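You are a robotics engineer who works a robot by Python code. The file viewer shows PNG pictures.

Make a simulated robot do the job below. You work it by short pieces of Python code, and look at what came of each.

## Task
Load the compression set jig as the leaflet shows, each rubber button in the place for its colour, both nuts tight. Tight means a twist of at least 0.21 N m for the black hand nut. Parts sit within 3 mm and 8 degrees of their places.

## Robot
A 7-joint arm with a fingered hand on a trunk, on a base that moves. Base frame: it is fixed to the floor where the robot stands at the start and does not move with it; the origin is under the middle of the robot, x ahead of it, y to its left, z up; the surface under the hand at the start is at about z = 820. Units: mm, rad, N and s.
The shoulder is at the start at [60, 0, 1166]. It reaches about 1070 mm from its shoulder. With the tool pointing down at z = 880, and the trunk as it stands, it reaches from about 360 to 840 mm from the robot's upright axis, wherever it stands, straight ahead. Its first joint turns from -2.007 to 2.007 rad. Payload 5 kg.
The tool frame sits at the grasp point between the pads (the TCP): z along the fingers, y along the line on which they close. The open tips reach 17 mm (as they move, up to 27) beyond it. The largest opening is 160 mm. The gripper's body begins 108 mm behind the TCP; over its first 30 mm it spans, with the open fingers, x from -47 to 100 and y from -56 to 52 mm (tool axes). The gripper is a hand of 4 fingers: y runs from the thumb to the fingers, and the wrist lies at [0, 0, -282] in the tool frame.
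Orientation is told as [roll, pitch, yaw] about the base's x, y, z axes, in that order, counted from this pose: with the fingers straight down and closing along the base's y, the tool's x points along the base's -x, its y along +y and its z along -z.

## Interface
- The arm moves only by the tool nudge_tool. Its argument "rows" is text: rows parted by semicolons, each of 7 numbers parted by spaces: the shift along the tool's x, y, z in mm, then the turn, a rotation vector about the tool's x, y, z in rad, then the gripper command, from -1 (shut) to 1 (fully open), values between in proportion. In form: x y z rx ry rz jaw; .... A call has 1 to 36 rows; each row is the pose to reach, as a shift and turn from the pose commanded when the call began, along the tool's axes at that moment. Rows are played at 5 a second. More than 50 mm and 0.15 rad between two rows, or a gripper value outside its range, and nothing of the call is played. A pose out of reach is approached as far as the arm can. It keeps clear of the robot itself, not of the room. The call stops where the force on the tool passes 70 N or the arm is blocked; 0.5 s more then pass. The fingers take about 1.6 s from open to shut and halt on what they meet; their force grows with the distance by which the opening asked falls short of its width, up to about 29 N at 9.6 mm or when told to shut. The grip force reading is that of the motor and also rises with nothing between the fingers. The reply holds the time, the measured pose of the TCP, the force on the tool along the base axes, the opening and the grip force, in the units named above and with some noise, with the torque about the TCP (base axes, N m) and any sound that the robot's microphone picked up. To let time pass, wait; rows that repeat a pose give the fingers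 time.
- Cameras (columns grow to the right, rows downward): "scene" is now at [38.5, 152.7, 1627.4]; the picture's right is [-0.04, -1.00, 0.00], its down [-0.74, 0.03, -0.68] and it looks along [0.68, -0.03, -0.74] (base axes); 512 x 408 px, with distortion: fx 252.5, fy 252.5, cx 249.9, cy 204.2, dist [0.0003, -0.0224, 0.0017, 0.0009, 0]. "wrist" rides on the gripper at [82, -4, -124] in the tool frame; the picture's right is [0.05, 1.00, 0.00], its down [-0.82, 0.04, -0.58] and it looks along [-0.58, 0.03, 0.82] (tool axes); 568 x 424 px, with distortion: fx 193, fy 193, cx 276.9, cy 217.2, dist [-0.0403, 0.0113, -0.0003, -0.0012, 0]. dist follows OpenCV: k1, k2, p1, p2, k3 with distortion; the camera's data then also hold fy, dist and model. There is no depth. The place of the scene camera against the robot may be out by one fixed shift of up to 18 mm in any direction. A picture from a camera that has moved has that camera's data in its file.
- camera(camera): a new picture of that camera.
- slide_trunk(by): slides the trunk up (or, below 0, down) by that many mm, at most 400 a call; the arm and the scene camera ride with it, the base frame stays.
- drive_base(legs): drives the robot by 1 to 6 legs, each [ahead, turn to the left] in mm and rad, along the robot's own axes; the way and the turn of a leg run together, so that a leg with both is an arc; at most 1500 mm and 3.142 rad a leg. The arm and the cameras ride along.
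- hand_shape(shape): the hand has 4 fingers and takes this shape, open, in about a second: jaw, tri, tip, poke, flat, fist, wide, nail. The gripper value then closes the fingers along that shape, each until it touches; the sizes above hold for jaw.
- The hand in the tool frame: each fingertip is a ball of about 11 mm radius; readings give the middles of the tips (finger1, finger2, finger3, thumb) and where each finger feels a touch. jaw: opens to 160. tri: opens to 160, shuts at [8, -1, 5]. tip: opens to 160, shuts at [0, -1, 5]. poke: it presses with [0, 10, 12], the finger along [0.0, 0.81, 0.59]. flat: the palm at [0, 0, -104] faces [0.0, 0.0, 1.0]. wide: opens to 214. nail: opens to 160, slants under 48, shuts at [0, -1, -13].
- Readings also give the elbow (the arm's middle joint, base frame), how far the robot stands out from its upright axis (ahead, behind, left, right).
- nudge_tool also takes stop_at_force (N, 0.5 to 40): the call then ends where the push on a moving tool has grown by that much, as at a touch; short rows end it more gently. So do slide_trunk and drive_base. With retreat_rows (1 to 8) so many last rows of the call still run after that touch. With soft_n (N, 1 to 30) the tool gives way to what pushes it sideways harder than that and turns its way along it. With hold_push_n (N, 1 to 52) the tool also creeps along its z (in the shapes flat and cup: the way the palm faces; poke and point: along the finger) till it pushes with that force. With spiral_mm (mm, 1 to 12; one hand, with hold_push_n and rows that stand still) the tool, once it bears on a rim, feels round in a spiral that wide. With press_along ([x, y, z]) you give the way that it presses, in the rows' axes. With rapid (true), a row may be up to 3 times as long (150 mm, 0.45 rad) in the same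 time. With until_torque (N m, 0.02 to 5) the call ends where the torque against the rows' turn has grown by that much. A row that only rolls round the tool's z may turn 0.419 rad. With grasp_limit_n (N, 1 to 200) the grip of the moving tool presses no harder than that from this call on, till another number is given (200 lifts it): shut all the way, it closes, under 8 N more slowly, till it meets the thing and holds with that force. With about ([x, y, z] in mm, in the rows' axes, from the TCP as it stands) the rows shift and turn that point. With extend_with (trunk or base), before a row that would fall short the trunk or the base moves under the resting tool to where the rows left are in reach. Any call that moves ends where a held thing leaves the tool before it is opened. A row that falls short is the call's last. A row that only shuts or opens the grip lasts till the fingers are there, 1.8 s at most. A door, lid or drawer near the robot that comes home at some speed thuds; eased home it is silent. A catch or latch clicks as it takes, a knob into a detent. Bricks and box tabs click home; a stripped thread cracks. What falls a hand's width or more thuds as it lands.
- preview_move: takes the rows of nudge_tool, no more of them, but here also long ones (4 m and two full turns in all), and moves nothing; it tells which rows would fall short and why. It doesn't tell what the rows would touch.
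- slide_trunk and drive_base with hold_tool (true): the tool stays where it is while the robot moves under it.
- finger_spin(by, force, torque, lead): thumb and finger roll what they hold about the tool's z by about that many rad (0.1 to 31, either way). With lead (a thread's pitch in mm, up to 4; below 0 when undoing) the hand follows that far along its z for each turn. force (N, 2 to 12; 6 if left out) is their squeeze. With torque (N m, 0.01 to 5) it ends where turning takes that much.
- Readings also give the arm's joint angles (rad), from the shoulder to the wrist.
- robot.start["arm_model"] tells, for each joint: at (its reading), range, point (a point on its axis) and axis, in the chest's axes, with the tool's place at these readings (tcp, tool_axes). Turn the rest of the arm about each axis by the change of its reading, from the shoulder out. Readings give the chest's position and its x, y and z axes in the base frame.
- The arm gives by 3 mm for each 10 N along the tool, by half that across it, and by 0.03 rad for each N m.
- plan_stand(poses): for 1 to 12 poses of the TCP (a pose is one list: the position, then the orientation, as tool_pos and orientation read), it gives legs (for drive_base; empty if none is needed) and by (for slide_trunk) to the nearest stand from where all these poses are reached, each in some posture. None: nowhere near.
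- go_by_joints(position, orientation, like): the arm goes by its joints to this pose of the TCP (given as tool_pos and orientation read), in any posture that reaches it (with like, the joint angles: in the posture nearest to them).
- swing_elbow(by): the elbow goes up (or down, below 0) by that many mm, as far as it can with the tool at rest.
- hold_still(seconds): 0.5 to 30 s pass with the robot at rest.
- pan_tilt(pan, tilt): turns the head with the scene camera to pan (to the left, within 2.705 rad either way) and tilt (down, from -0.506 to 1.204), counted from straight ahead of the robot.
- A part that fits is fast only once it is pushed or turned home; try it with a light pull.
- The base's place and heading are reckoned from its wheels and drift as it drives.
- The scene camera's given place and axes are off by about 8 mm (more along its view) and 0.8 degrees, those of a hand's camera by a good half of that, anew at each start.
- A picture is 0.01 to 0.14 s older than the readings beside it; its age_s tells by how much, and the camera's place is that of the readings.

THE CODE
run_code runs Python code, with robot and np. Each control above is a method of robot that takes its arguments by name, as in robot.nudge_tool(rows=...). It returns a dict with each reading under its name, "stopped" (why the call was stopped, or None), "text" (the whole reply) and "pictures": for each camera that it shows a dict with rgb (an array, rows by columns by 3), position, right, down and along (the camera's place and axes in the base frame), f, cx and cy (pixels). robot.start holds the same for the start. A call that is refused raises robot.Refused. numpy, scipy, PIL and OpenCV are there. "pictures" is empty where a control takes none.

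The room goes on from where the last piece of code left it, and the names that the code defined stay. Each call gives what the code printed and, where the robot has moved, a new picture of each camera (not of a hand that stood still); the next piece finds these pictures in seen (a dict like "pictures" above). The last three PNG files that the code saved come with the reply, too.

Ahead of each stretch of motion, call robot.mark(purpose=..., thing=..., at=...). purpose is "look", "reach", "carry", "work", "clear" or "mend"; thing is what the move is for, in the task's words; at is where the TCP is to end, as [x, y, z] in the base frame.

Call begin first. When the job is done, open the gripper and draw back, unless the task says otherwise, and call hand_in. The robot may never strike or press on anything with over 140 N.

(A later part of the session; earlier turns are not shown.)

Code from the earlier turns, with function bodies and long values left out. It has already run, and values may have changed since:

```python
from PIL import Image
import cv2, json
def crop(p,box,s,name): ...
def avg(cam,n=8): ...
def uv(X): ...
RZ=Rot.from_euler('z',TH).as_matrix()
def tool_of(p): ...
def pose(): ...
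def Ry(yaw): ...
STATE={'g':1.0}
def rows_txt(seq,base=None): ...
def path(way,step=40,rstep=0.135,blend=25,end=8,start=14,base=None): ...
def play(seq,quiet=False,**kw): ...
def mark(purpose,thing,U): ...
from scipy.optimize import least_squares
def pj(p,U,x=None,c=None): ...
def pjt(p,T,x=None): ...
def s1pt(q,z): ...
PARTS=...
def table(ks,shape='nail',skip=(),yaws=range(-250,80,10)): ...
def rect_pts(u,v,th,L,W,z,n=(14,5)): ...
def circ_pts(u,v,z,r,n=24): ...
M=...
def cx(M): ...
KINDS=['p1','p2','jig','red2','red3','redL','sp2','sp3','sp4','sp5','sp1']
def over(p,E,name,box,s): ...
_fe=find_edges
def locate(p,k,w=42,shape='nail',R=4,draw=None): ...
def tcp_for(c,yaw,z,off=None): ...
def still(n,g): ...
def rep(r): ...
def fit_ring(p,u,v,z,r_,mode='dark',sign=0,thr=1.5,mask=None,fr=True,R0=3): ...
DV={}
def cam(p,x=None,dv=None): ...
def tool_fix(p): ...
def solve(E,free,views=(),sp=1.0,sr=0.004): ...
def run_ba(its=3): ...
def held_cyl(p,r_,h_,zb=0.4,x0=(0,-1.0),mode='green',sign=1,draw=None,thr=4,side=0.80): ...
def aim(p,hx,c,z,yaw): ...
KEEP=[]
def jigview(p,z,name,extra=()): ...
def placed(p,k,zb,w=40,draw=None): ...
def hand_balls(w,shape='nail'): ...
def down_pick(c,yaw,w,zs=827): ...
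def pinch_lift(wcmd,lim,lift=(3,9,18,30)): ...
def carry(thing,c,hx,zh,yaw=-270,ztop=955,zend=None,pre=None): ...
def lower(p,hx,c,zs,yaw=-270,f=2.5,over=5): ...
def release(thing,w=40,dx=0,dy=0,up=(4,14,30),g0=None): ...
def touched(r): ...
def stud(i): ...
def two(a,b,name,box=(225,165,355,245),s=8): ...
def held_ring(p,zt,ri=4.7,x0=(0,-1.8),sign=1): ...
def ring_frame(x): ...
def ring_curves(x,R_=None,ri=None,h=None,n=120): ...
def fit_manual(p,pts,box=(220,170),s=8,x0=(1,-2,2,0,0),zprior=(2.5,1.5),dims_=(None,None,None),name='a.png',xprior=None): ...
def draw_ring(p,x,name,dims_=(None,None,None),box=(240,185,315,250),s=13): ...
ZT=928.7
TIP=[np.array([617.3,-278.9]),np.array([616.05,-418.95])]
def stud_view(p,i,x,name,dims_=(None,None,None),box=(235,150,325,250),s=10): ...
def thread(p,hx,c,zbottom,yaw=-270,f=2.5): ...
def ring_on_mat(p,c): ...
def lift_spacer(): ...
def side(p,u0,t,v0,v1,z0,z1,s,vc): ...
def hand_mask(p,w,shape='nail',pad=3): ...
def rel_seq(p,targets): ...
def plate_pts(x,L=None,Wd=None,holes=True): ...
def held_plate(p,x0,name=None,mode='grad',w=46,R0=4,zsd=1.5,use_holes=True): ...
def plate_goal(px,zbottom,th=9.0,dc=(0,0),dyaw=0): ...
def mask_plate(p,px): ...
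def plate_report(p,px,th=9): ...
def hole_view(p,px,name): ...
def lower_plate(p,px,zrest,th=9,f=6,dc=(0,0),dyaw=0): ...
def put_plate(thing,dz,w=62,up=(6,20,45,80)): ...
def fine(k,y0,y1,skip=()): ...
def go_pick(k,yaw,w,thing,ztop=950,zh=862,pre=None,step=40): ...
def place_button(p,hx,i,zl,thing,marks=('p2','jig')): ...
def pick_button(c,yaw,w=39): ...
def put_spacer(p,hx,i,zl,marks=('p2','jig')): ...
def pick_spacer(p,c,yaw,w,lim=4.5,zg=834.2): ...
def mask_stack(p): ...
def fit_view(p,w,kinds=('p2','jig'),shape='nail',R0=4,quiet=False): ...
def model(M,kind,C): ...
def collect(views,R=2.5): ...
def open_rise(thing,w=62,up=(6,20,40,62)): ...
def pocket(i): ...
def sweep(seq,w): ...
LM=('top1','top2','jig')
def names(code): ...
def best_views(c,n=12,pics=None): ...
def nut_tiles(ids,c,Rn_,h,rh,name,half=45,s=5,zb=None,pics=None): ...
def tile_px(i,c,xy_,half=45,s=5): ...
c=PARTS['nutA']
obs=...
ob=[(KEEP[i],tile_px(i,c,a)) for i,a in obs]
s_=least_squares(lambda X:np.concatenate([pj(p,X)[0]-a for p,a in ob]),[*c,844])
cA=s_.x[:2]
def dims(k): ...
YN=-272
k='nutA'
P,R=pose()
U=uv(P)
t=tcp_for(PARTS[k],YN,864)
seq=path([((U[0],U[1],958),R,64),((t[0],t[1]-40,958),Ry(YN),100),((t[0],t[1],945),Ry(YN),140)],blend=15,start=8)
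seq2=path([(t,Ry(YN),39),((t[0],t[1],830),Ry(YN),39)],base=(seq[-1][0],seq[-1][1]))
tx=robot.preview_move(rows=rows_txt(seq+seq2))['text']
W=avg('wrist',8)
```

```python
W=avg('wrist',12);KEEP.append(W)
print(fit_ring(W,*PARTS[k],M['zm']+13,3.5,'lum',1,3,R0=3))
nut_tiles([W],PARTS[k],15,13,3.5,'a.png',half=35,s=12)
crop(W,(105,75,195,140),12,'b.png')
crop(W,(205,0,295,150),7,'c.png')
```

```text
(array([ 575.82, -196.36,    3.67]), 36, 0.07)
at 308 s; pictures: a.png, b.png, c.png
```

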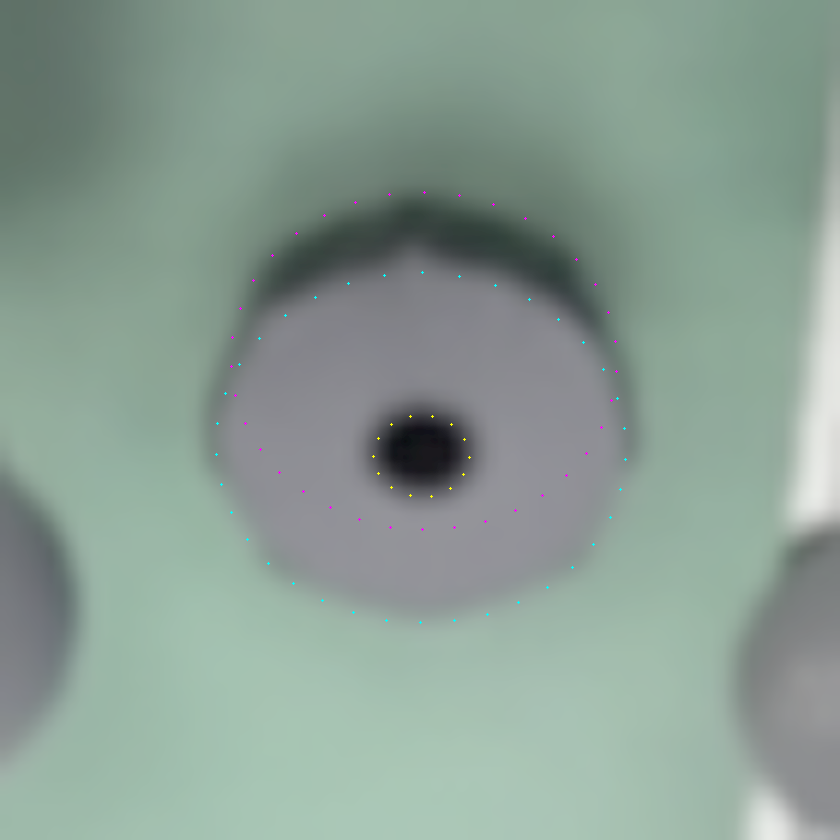

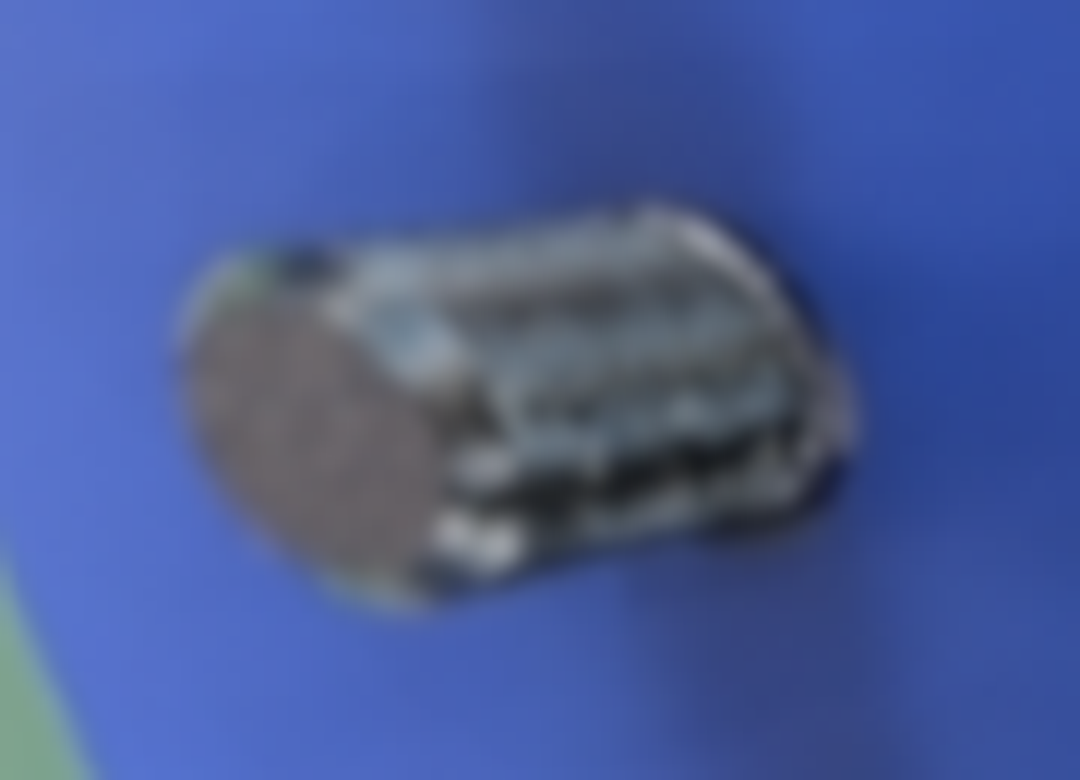

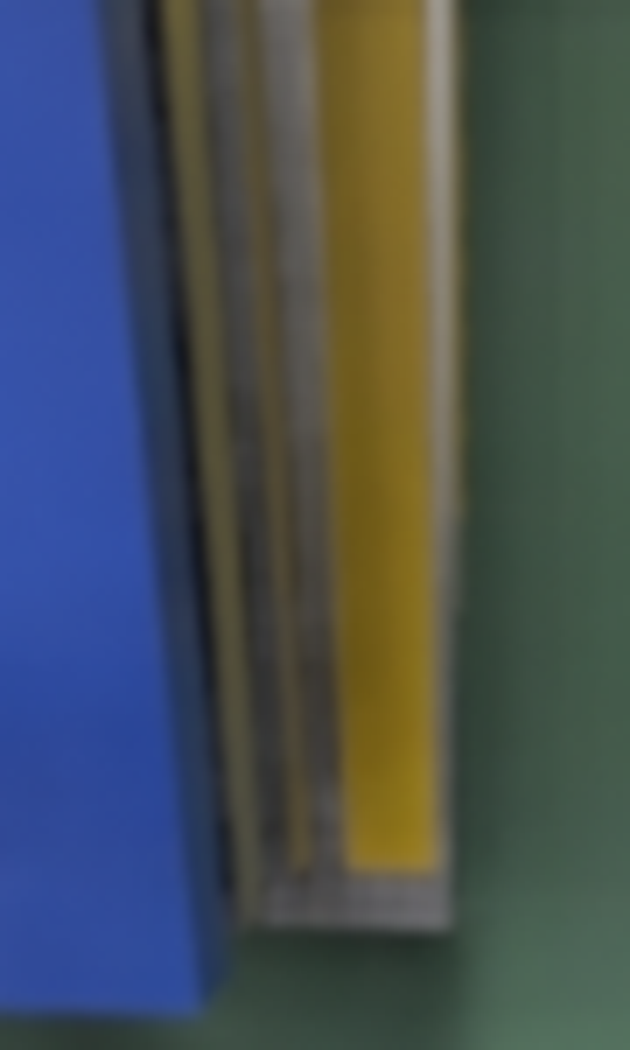

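```python
def pick_nut(c,yaw,w=39):
    r=down_pick(c,yaw,w)
    assert r['stopped'] and uv(pose()[0])[2]<834.5,'no touch at the mat'
    r=rep(robot.nudge_tool(rows=still(2,-1),grasp_limit_n=6,hold_push_n=3));STATE['g']=-1
    assert 21<r['opening']<32,'grip'
    r=rep(robot.nudge_tool(rows='; '.join('0 0 %.1f 0 0 0 -1'%-d for d in(3,9,18,30))))
    q=avg('wrist',8);KEEP.append(q);return q,r
NUT=(15.,3.6,13.)
W,r=pick_nut(np.array([575.85,-196.7]),YN)
hx=held_ring(W,-12.5,3.6,sign=1)
draw_ring(W,[hx[0],hx[1],0.5,0,0],'a.png',NUT)
```

```text
rows 8 t 310.0 stopped stopped in row 8: the force on the tool changed by as much as was asked; the commanded pose now lies on the row's line, as far along as the tool got F [-0.5, -0.2, 0.9] T [0.05, 0.01, -0.01] open 39.1 ff 0.0
  tips [[30.3, 124.6, -15.2], [0.5, 29.8, -12.3], [-29.9, 124.5, -15.2], [0.1, -32.3, -13.7]] q [-1.379, 0.852, -0.988, 2.375, 1.115, 0.815, 2.292]
  > touch: [-, [-1.0, 24.1, -0.5], -, -]
  > joints allow a turn about the tool's z of: [0.873, -6.283]
  > stopped in row 8: the force on the tool changed by as much as was asked; the commanded pose now lies on the row's line, as far along as the tool got
TCP uvz [ 575.23 -196.67  831.1 ] rpy deg [-0.06 -0.02 87.98]
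t 312.1 stopped None F [0.2, 0.4, 3.9] T [-0.02, -0.01, 0.02] open 28.1 ff 6.1
  tips [[30.5, 99.0, 3.5], [0.2, 23.2, -11.6], [-30.2, 97.7, 3.0], [0.5, -27.9, -14.5]]
  > mean force: [-0.16, -0.07, 3.73]
  > touch: [-, [1.1, 16.3, -10.1], -, [-0.5, -20.0, -11.1]]
TCP uvz [ 575.25 -196.04  831.25] rpy deg [-0.28  0.   88.01]
t 313.3 stopped None F [0.5, 1.1, 0.4] T [0.01, -0.02, 0.0] open 27.4 ff 6.0
  tips [[30.6, 95.1, 4.6], [0.2, 23.2, -11.6], [-30.3, 95.2, 3.8], [0.0, -26.9, -14.7]]
  > touch: [-, [2.4, 14.7, -12.4], -, [-1.7, -16.9, -14.1]]
TCP uvz [ 576.75 -196.28  858.48] rpy deg [-0.3  -0.02 87.91]
ring in tool [-0.7  -1.1   3.91] 32 rms 0.08
at 313 s; pictures: scene, wrist, a.png
```

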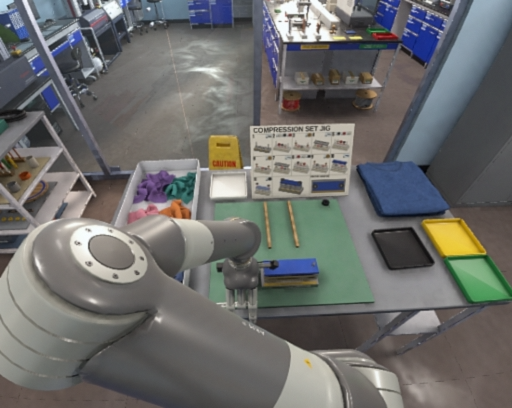

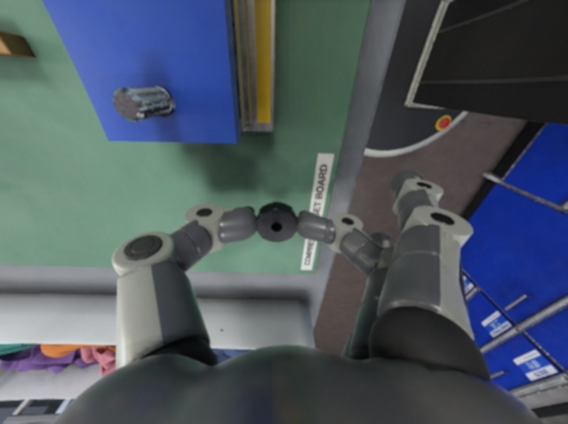

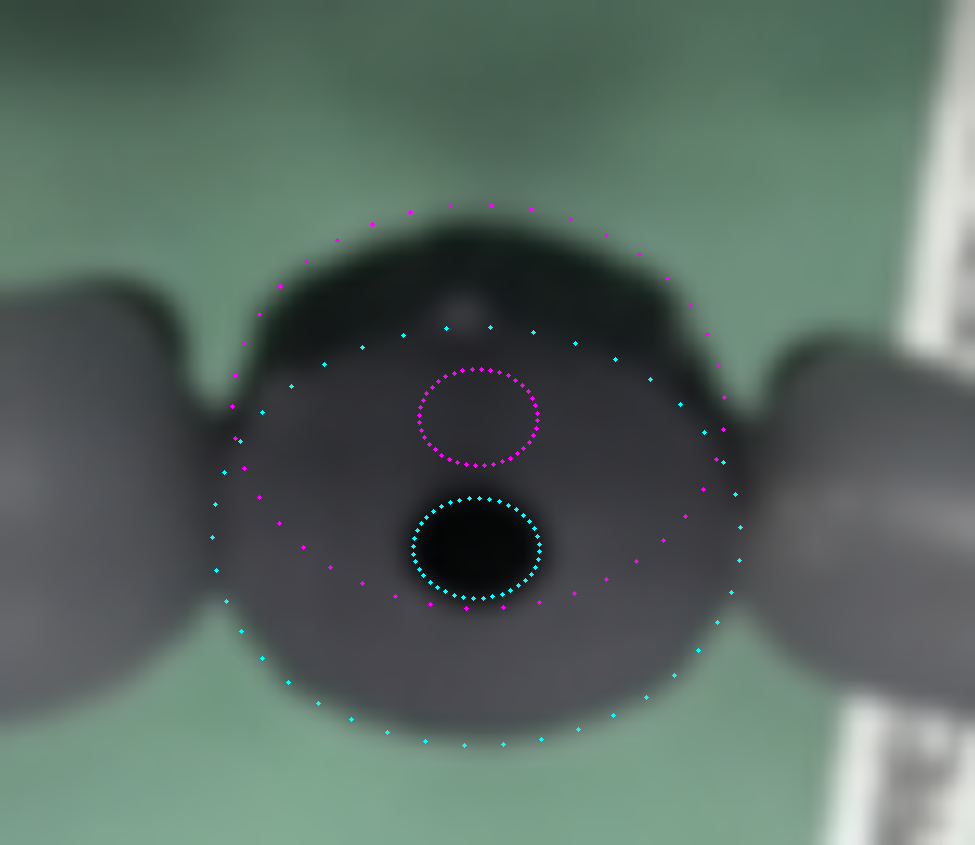

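```python
print({k_:round(float(v_),2) for k_,v_ in M.items()})
print(len(KEEP),[(i,np.round(uv(tool_of(p)[0]))) for i,p in list(enumerate(KEEP))[-9:]])
```

```text
{'zm': 831.2, 'hb': 11.27, 'rb': 14.13, 'hs': 8.91, 'rs': 9.85, 'zp': 852.73, 'Lp': 166.4, 'Wp': 48.39, 'p1u': 760.32, 'p1v': -353.43, 'p1t': 0.01, 'p2u': 840.71, 'p2v': -349.33, 'p2t': 0.01, 'ju': 617.15, 'jv': -348.93, 'jt': 0.01, 'Lj': 179.92, 'Wj': 71.77, 'zj': 854.57, 'pitch': 36.6, 'rp': 15.8, 'c0': 0.33, 'c1': -3.71, 'c2': -3.77, 'c3': 0.0, 'c4': -0.0, 'c5': -0.0, 'redLu': 906.39, 'redLv': -150.8, 'red2u': 745.19, 'red2v': -238.55, 'red3u': 618.86, 'red3v': -312.82, 'whiteLu': 809.3, 'whiteLv': -139.95, 'white2u': 790.42, 'white2v': -567.15, 'white3u': 712.86, 'white3v': -574.81, 'blk1u': 680.13, 'blk1v': -456.66, 'blk2u': 816.88, 'blk2v': -516.57, 'blk3u': 657.73, 'blk3v': -572.05, 'sp1u': 554.1, 'sp1v': -137.27, 'sp2u': 651.35, 'sp2v': -161.12, 'sp3u': 751.07, 'sp3v': -141.63, 'sp4u': 698.95, 'sp4v': -261.75, 'sp5u': 623.16, 'sp5v': -527.09, 'sp6u': 583.25, 'sp6v': -560.32, 'nutAu': 575.8, 'nutAv': -197.8, 'nutBu': 938.1, 'nutBv': -558.2, 'pbu': 917.71, 'pbv': -350.22, 'pbt': 0.01, 'Lb': 166.16, 'Wb': 49.2, 'zb': 852.05, 'b1u': 841.93, 'b1v': -300.58, 'b1t': 0.01, 'b2u': 840.98, 'b2v': -400.05, 'b2t': 0.01, 'Lbat': 220.0, 'Wbat': 9.87, 'zbat': 843.7}
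159 [(150, array([ 613., -350.,  943.])), (151, array([ 613., -350.,  943.])), (152, array([ 614., -352.,  908.])), (153, array([ 614., -352.,  908.])), (154, array([ 612., -351.,  909.])), (155, array([ 612., -351.,  909.])), (156, array([ 574., -198.,  864.])), (157, array([ 574., -198.,  864.])), (158, array([ 577., -196.,  858.]))]
at 313 s; pictures: none, as the robot has not moved
```

```python
_model3=model
def model(M,kind,C):
    if kind=='pblue':
        X,N,T=rect_pts(M['blu'],M['blv'],M['blt'],M['Lp'],M['Wp'],M['zbl'],n=(40,9));X[:,2]+=M['bls']*(X[:,1]-M['blv']);return X,N,T
    return _model3(M,kind,C)
M.update(blu=616.2,blv=-348.5,blt=0.0095,zbl=910.4,bls=0.)
_collect=collect
def collect(views,R=2.5):
    E=[]
    for p,w,sh,kinds in views:
        rest=[k_ for k_ in kinds if k_!='pblue']
        if rest: E+=_collect([(p,w,sh,rest)],R)
        if 'pblue' in kinds:
            mk=hand_mask(p,w,sh)|NM.get(id(p),np.zeros((424,568),np.uint8));C,_=cam(p);X,N,T=model(M,'pblue',C)
            q=dict(p);im=p['rgb'].astype(float);q['rgb']=np.repeat(np.clip(im[...,2]-(im[...,0]+im[...,1])/2,-50,255)[...,None],3,2)
            e=_fe(p,X,(X+N,X+T),mk,R,'grad',5,0)
            near=(N[:,:2]*(C[:2]-X[:,:2])).sum(1)>1
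            e=[a for a in e if not near[a[0]]]
            if len(e)>3: E.append((p,'pblue',np.array([a[0] for a in e]),np.array([a[1] for a in e]),np.array([a[2] for a in e])))
    return E
NM={}
p1,p2,p3=KEEP[154],KEEP[157],KEEP[158]
for p in(p2,p3): mask_stack(p)
V=[(p1,64,'jaw',['pblue','top1','top2','jig']),(p2,39,'nail',['pblue','jig']),(p3,28,'nail',['pblue','jig'])]
for it in range(3):
    E=collect(V,6 if it==0 else 2.5);rs=solve(E,['blu','blv','blt','zbl'],[p1,p2,p3])
print([(e[1],len(x_),round(float(np.sqrt((x_**2).mean())*.3),2)) for e,x_ in zip(E,rs)],[M[k_] for k_ in('blu','blv','blt','zbl')])
for p in(p1,p2,p3): print(DV[id(p)][:3],np.degrees(DV[id(p)][3:]))
def stud_over(p,i,name=None,half=45,s=10):
    a=np.round(pj(p,[*TIP[i],ZT-8])[0]).astype(int);x0,y0=a[0]-half,a[1]-half
    t_=cv2.resize(p['rgb'][y0:y0+2*half,x0:x0+2*half],None,fx=s,fy=s,interpolation=cv2.INTER_CUBIC);t_=(255*(t_/255.)**.7).astype(np.uint8)
    for z,rr,col in((ZT,2.6,(255,0,0)),(ZT-2.3,3.5,(255,255,0)),(M['zbl'],3.5,(255,0,255))):
        for b_ in pj(p,circ_pts(*TIP[i],z,rr,20)[0]): cv2.circle(t_,(int((b_[0]-x0+.5)*s),int((b_[1]-y0+.5)*s)),2,col,-1)
    if name: Image.fromarray(t_).save(name)
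    return t_
Image.fromarray(np.hstack([stud_over(p2,0,s=7),stud_over(p3,0,s=7)])).save('a.png')
Image.fromarray(np.hstack([stud_over(p1,0,half=20,s=15),stud_over(p1,1,half=20,s=15)])).save('b.png')
over(p2,E,'c.png',(40,0,300,170),4)
```

```text
[('top1', 13, 0.09), ('top2', 21, 0.11), ('jig', 5, 0.16), ('pblue', 88, 0.94), ('pblue', 17, 0.17), ('pblue', 16, 0.15)] [np.float64(616.0424175051786), np.float64(-349.4923614375784), np.float64(0.00972904995050136), np.float64(911.4853313135498)]
[0.76 0.65 0.52] [-0.13 -0.23  0.01]
[ 1.08 -0.95  0.66] [ 0.13 -0.07  0.14]
[ 0.7  -0.93  0.37] [ 0.09 -0.07  0.24]
Traceback (most recent call last):
  File "code134", line 38, in <module>
    over(p2,E,'c.png',(40,0,300,170),4)
    ~~~~^^^^^^^^^^^^^^^^^^^^^^^^^^^^^^^
  File "code17", line 86, in over
    for q in pj(p,model(M,e[1],cam(p)[0])[0]): cv2.circle(im,(int((q[0]-box[0]+.5)*s),int((q[1]-box[1]+.5)*s)),1,(0,255,255),-1)
                                               ~~~~~~~~~~^^^^^^^^^^^^^^^^^^^^^^^^^^^^^^^^^^^^^^^^^^^^^^^^^^^^^^^^^^^^^^^^^^^^^^^
cv2.error: OpenCV(4.12.0) :-1: error: (-5:Bad argument) in function 'circle'
> Overload resolution failed:
>  - Can't parse 'center'. Sequence item with index 0 has a wrong type
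>  - Can't parse 'center'. Sequence item with index 0 has a wrong type
at 313 s; pictures: a.png, b.png
```

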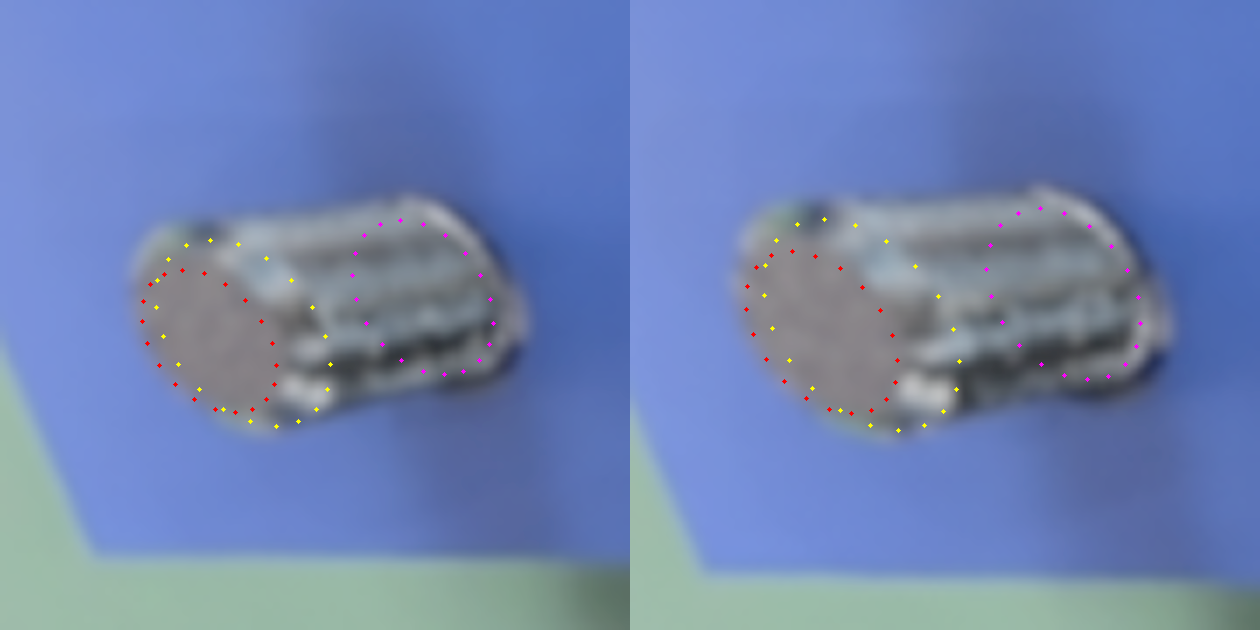

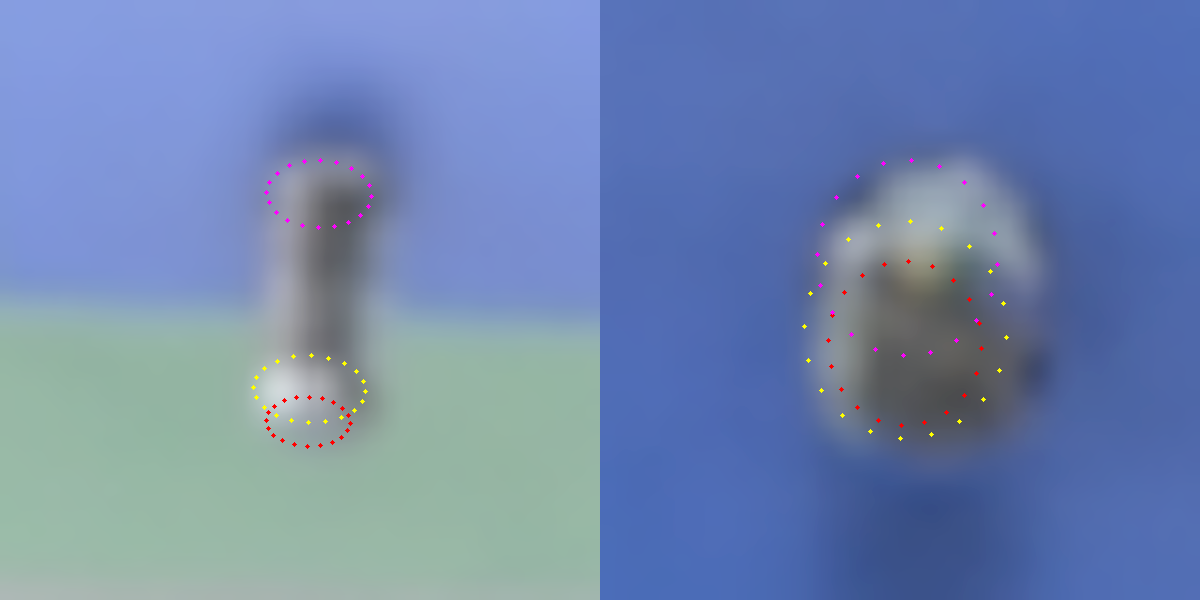

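```python
def collect(views,R=2.5):
    E=[]
    for p,w,sh,kinds in views:
        rest=[k_ for k_ in kinds if k_!='pblue']
        if rest: E+=_collect([(p,w,sh,rest)],R)
        if 'pblue' in kinds:
            mk=hand_mask(p,w,sh)|NM.get(id(p),np.zeros((424,568),np.uint8));C,_=cam(p);X,N,T=model(M,'pblue',C)
            q=dict(p);im=p['rgb'].astype(float);q['rgb']=np.repeat((im[...,2]-(im[...,0]+im[...,1])/2+60)[...,None],3,2)
            e=_fe(q,X,(X+N,X+T),mk,R,'lum',5,-1)
            near=(N[:,:2]*(C[:2]-X[:,:2])).sum(1)>1
            e=[a for a in e if not near[a[0]]]
            if len(e)>3: E.append((p,'pblue',np.array([a[0] for a in e]),np.array([a[1] for a in e]),np.array([a[2] for a in e])))
    return E
def over2(p,E,name,box,s):
    im=cv2.resize(p['rgb'][box[1]:box[3],box[0]:box[2]],None,fx=s,fy=s,interpolation=cv2.INTER_CUBIC)
    for e in E:
        if e[0] is p:
            for q in e[3]: cv2.circle(im,(int((q[0]-box[0]+.5)*s),int((q[1]-box[1]+.5)*s)),2,(255,0,255),-1)
            for q in pj(p,model(M,e[1],cam(p)[0])[0][e[2]]): cv2.circle(im,(int((q[0]-box[0]+.5)*s),int((q[1]-box[1]+.5)*s)),1,(0,255,255),-1)
    Image.fromarray(im).save(name)
for it in range(3):
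    E=collect(V,3 if it==0 else 2);rs=solve(E,['blu','blv','blt','zbl','bls'],[p1,p2,p3])
print([(e[1],len(x_),round(float(np.sqrt((x_**2).mean())*.3),2)) for e,x_ in zip(E,rs)],[M[k_] for k_ in('blu','blv','blt','zbl','bls')])
for p in(p1,p2,p3): print(DV[id(p)][:3],np.degrees(DV[id(p)][3:]))
Image.fromarray(np.hstack([stud_over(p2,0,s=7),stud_over(p3,0,s=7)])).save('a.png')
Image.fromarray(np.hstack([stud_over(p1,0,half=20,s=15),stud_over(p1,1,half=20,s=15)])).save('b.png')
over2(p1,E,'c.png',(200,70,360,300),4)
```

```text
[('top1', 13, 0.1), ('top2', 21, 0.11), ('jig', 5, 0.14), ('pblue', 72, 0.15), ('pblue', 9, 0.13), ('pblue', 9, 0.18)] [np.float64(616.2051755825197), np.float64(-348.9030411788661), np.float64(0.009222353349443747), np.float64(911.060153568503), np.float64(0.005991646228034478)]
[1.14 0.52 0.83] [-0.02 -0.05  0.03]
[-0.   -0.19 -0.05] [ 0.01 -0.01  0.03]
[ 0.   -0.31 -0.09] [ 0.02 -0.05  0.2 ]
at 313 s; pictures: a.png, b.png, c.png
```

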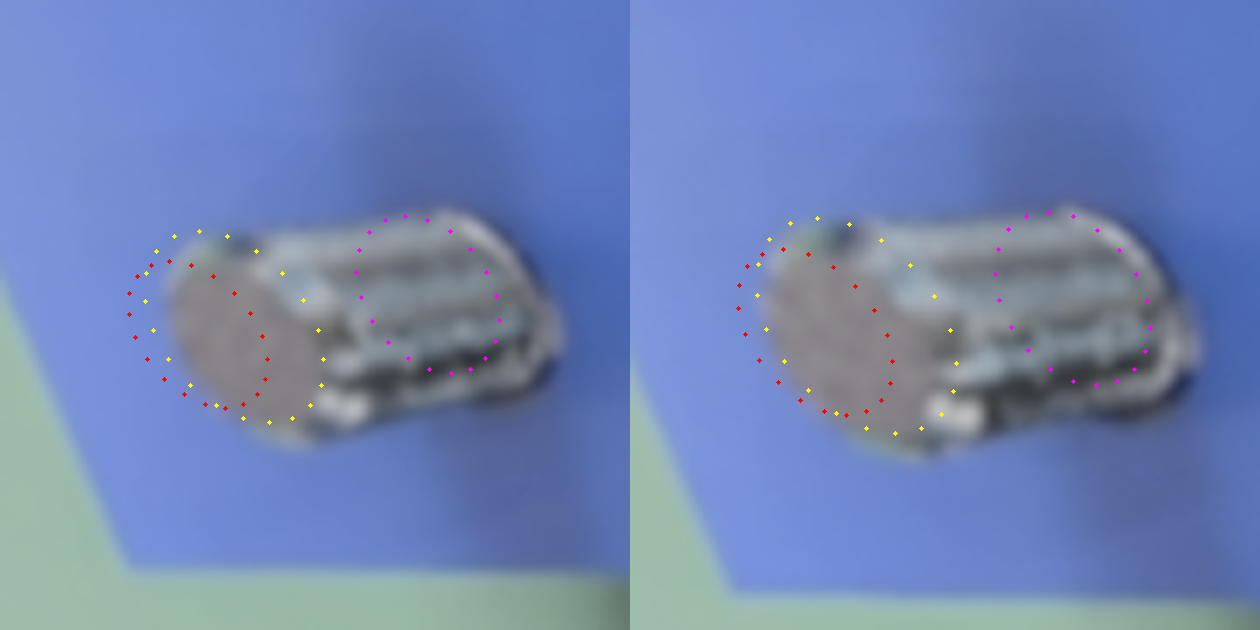

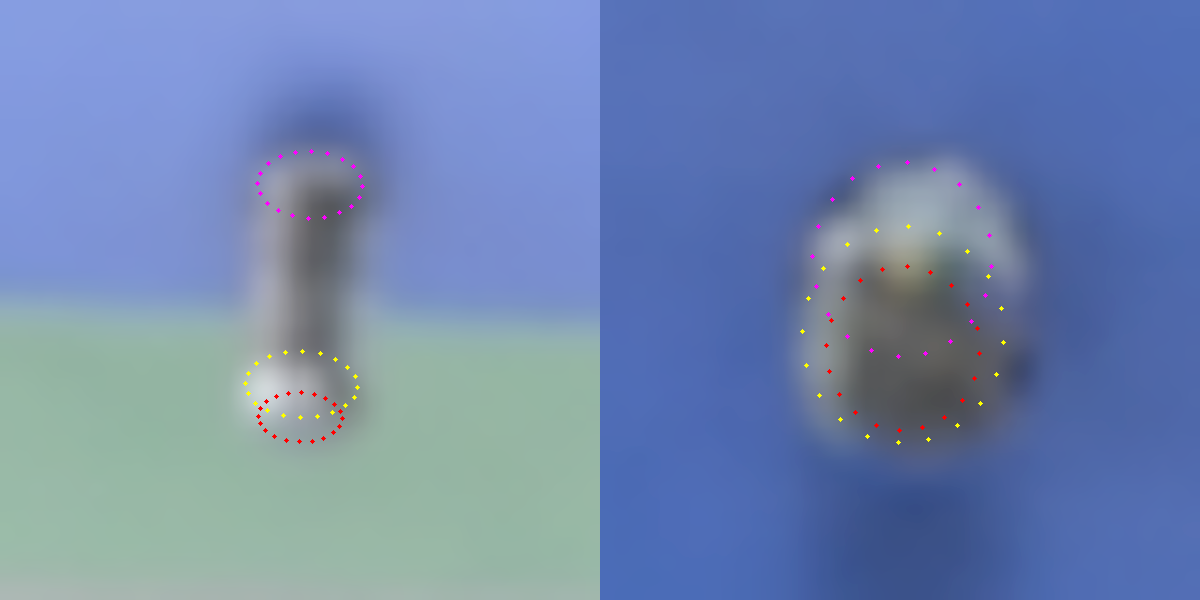

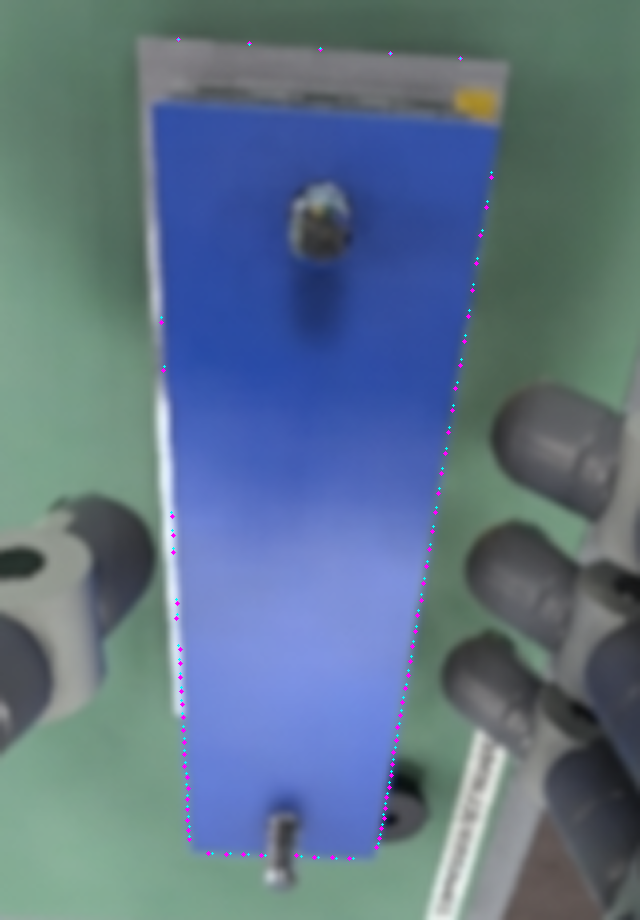

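```python
TIP[0]=np.array([617.2,-279.4]);TIP[1]=np.array([615.95,-418.85])
def collect(views,R=2.5):
    E=[]
    for p,w,sh,kinds in views:
        rest=[k_ for k_ in kinds if k_!='pblue']
        if rest: E+=_collect([(p,w,sh,rest)],R)
        if 'pblue' in kinds:
            mk=hand_mask(p,w,sh)|NM.get(id(p),np.zeros((424,568),np.uint8));C,_=cam(p);X,N,T=model(M,'pblue',C)
            q=dict(p);im=p['rgb'].astype(float);q['rgb']=np.repeat((im[...,2]-(im[...,0]+im[...,1])/2+60)[...,None],3,2)
            e=_fe(q,X,(X+N,X+T),mk,R,'lum',3,-1)
            near=(N[:,:2]*(C[:2]-X[:,:2])).sum(1)>1
            e=[a for a in e if not near[a[0]]]
            if len(e)>3: E.append((p,'pblue',np.array([a[0] for a in e]),np.array([a[1] for a in e]),np.array([a[2] for a in e])))
    return E
def mask_nut(p,hx):
    m=np.zeros((424,568),np.uint8);cv_=ring_curves([hx[0],hx[1],hx[2],0,0],18,3,13,n=24)
    cv2.fillConvexPoly(m,cv2.convexHull(pjt(p,np.vstack([cv_['to'],cv_['bo']])).astype(np.int32)),1);NM[id(p)]=m
LN=('pblue','top1','top2','jig')
hx=np.array([-1.1,-1.1,0.4]);PARTS.pop('nutA')
P,R=pose();U=uv(P);t=tcp_for(TIP[0],-270,ZT+10,(hx[0],hx[1],0))
seq=path([((U[0],U[1],946),R,None),((t[0],t[1],946),Ry(-270),None),(t,Ry(-270),None)],blend=15,step=35)
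mark('carry','black hand nut',(t[0],t[1],ZT-2))
r=play(seq);W=avg('wrist',8);KEEP.append(W)
mask_nut(W,hx);E=fit_view(W,28,LN)
print(held_ring(W,-12.0,3.7,sign=1))
over2(W,E,'b.png',(60,0,360,260),4)
stud_view(W,0,[*hx,0,0],'a.png',NUT)
```

```text
rows 7 t 315.0 stopped None F [-0.1, -1.0, 0.0] T [0.0, 0.02, 0.0] open 27.3 ff 6.0
  tips [[30.6, 95.1, 4.6], [0.2, 23.2, -11.6], [-30.3, 95.2, 3.8], [0.0, -26.9, -14.7]] q [-1.323, 0.639, -1.276, 2.339, 0.637, 0.963, 2.286]
  > touch: [-, [2.5, 14.8, -11.8], -, [-2.2, -17.1, -13.5]]
  > joints allow a turn about the tool's z of: [1.745, -6.283]
TCP uvz [ 615.92 -280.91  938.53] rpy deg [ 0.32 -0.16 89.96]
view [0.7  0.8  2.06] [-0.02  0.27  0.24] [('top1', 21, 0.25), ('top2', 21, 0.17), ('pblue', 53, 0.28)]
ring in tool [-1.2  -1.07  3.87] 32 rms 0.05
[ -1.2   -1.07 -12.  ]
at 315 s; pictures: scene, wrist, b.png, a.png
```

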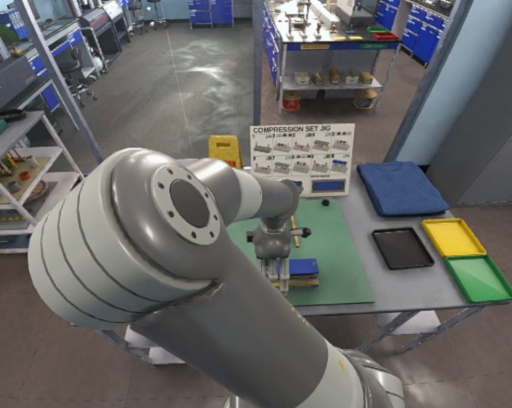

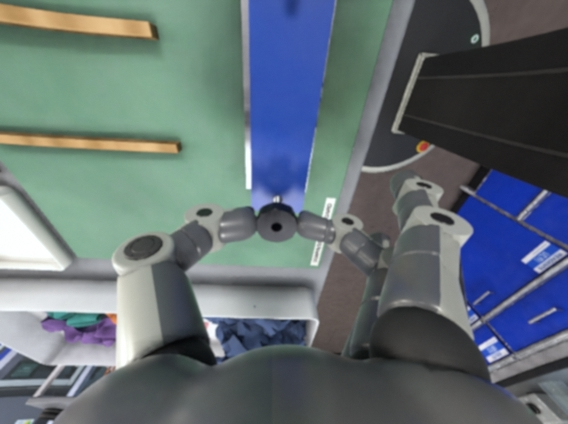

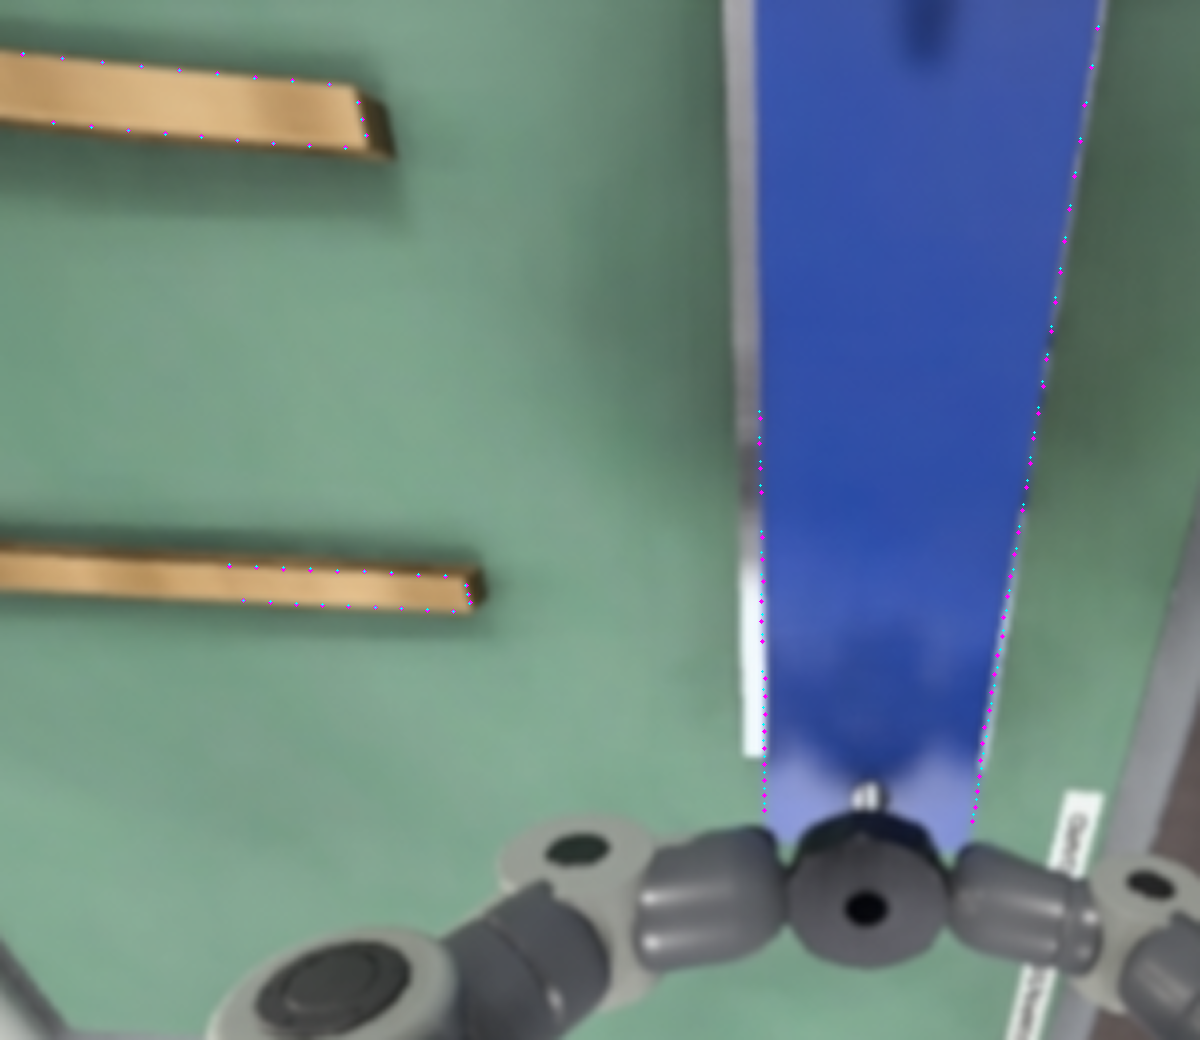

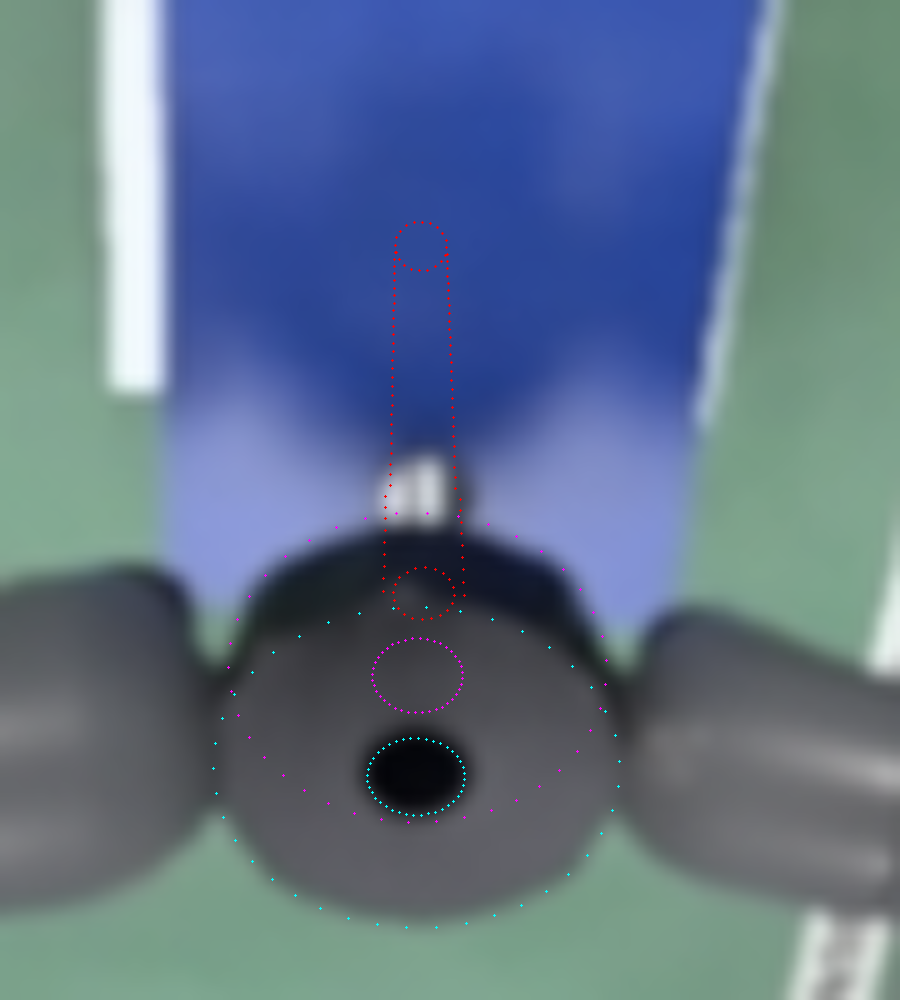

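```python
def seat_nut(p,hx,i,f=3,deep=6):
    Pu,Ru=tool_fix(p);b=Pu+Ru@hx;print('nut bottom',b,'tip',TIP[i]);Rg=Ry(-270)
    t=np.r_[TIP[i],0]-RZ.T@Rg@hx
    zs=[b[2]-3,(b[2]-3+ZT+2)/2,ZT+2,ZT+.5]+list(np.arange(ZT-.5,ZT-deep-.1,-1.))
    r=play(rel_seq(p,[(t+[0,0,z],Rg,-1) for z in zs]),stop_at_force=f)
    q=avg('wrist',8);KEEP.append(q);mask_nut(q,hx);fit_view(q,28,LN)
    h_=held_ring(q,-12.0,3.7,sign=1);Pu,Ru=tool_fix(q);print('nut bottom now',Pu+Ru@hx)
    stud_view(q,i,[*hx,0,0],'a.png',NUT);return q,r
hx=np.array([-1.15,-1.07,0.4])
W,r=seat_nut(W,hx,0)
```

```text
nut bottom [ 617.69 -278.96  940.19] tip [ 617.2 -279.4]
rows 10 t 317.3 stopped None F [-0.1, -0.1, -0.7] T [-0.02, 0.0, -0.03] open 27.3 ff 6.0
  tips [[30.6, 95.1, 4.6], [0.2, 23.2, -11.6], [-30.3, 95.2, 3.8], [0.0, -26.9, -14.7]] q [-1.295, 0.663, -1.229, 2.356, 0.714, 0.909, 2.262]
  > touch: [-, [1.9, 14.8, -12.0], -, [-2.0, -16.8, -13.6]]
  > joints allow a turn about the tool's z of: [1.745, -6.283]
TCP uvz [ 613.96 -279.37  922.86] rpy deg [-0.4   0.34 90.01]
view [ 1.25 -1.59 -0.24] [-0.13 -0.2   0.21] [('top1', 21, 0.33), ('top2', 21, 0.15), ('pblue', 6, 0.26)]
ring in tool [-1.9  -1.21  4.03] 32 rms 0.15
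nut bottom now [ 616.28 -279.8   922.22]
at 317 s; pictures: scene, wrist, a.png
```

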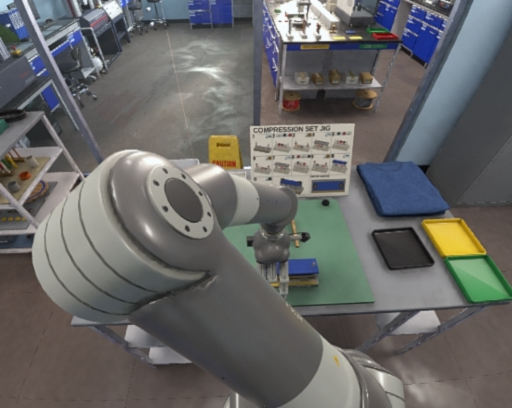

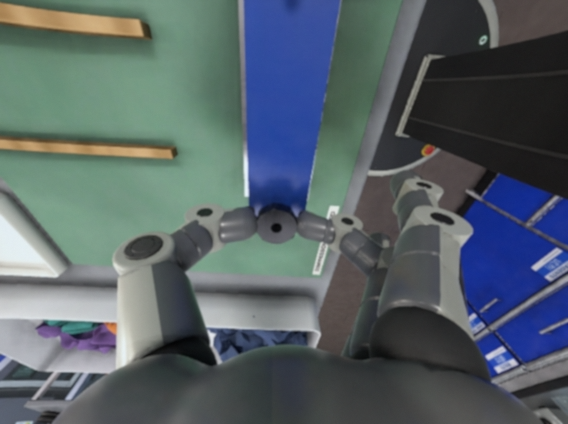

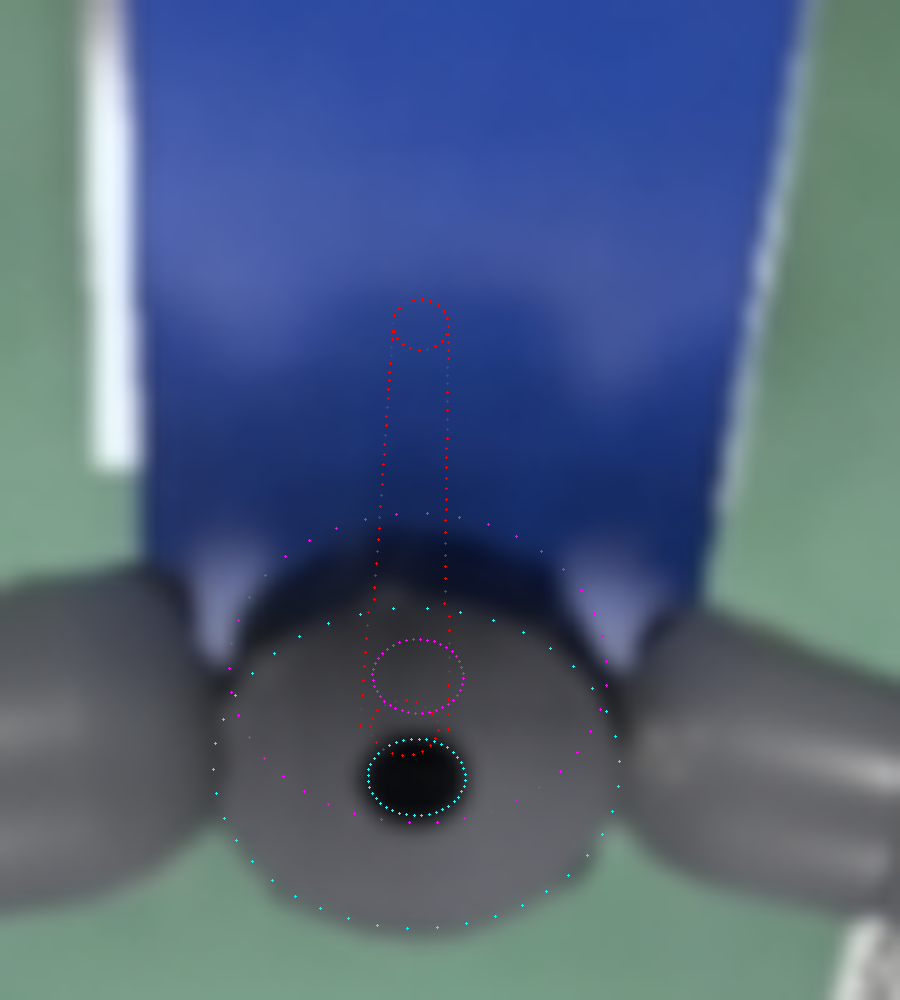

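```python
r=rep(robot.nudge_tool(rows='; '.join('0 0 %.1f 0 0 0 -1'%d for d in np.arange(1,9.1,1)),stop_at_force=2.5))
W=avg('wrist',8);KEEP.append(W);mask_nut(W,hx);E=fit_view(W,28,LN)
h_=held_ring(W,-12.0,3.7,sign=1);Pu,Ru=tool_fix(W);print('nut bottom now',Pu+Ru@hx)
stud_view(W,0,[*hx,0,0],'a.png',NUT)
S=avg('scene');crop(S,(230,220,330,310),9,'b.png')
```

```text
t 319.4 stopped stopped in row 8: the force on the tool changed by as much as was asked; the commanded pose now lies on the row's line, as far along as the tool got F [0.1, -0.5, 0.2] T [-0.01, 0.0, -0.02] open 27.3 ff 5.6
  tips [[30.6, 95.1, 4.6], [0.2, 23.2, -11.6], [-30.3, 95.2, 3.8], [0.0, -26.9, -14.7]]
  > touch: [-, [1.8, 15.0, -12.1], -, [-2.1, -15.9, -14.6]]
TCP uvz [ 615.83 -280.35  917.16] rpy deg [-0.32  0.27 89.98]
view [ 0.1  -0.11  0.84] [0.09 0.11 0.09] [('top1', 21, 0.25), ('top2', 21, 0.19), ('pblue', 58, 0.36)]
no edges
nut bottom now [ 617.   -279.32  917.6 ]
at 319 s; pictures: scene, wrist, a.png, b.png
```

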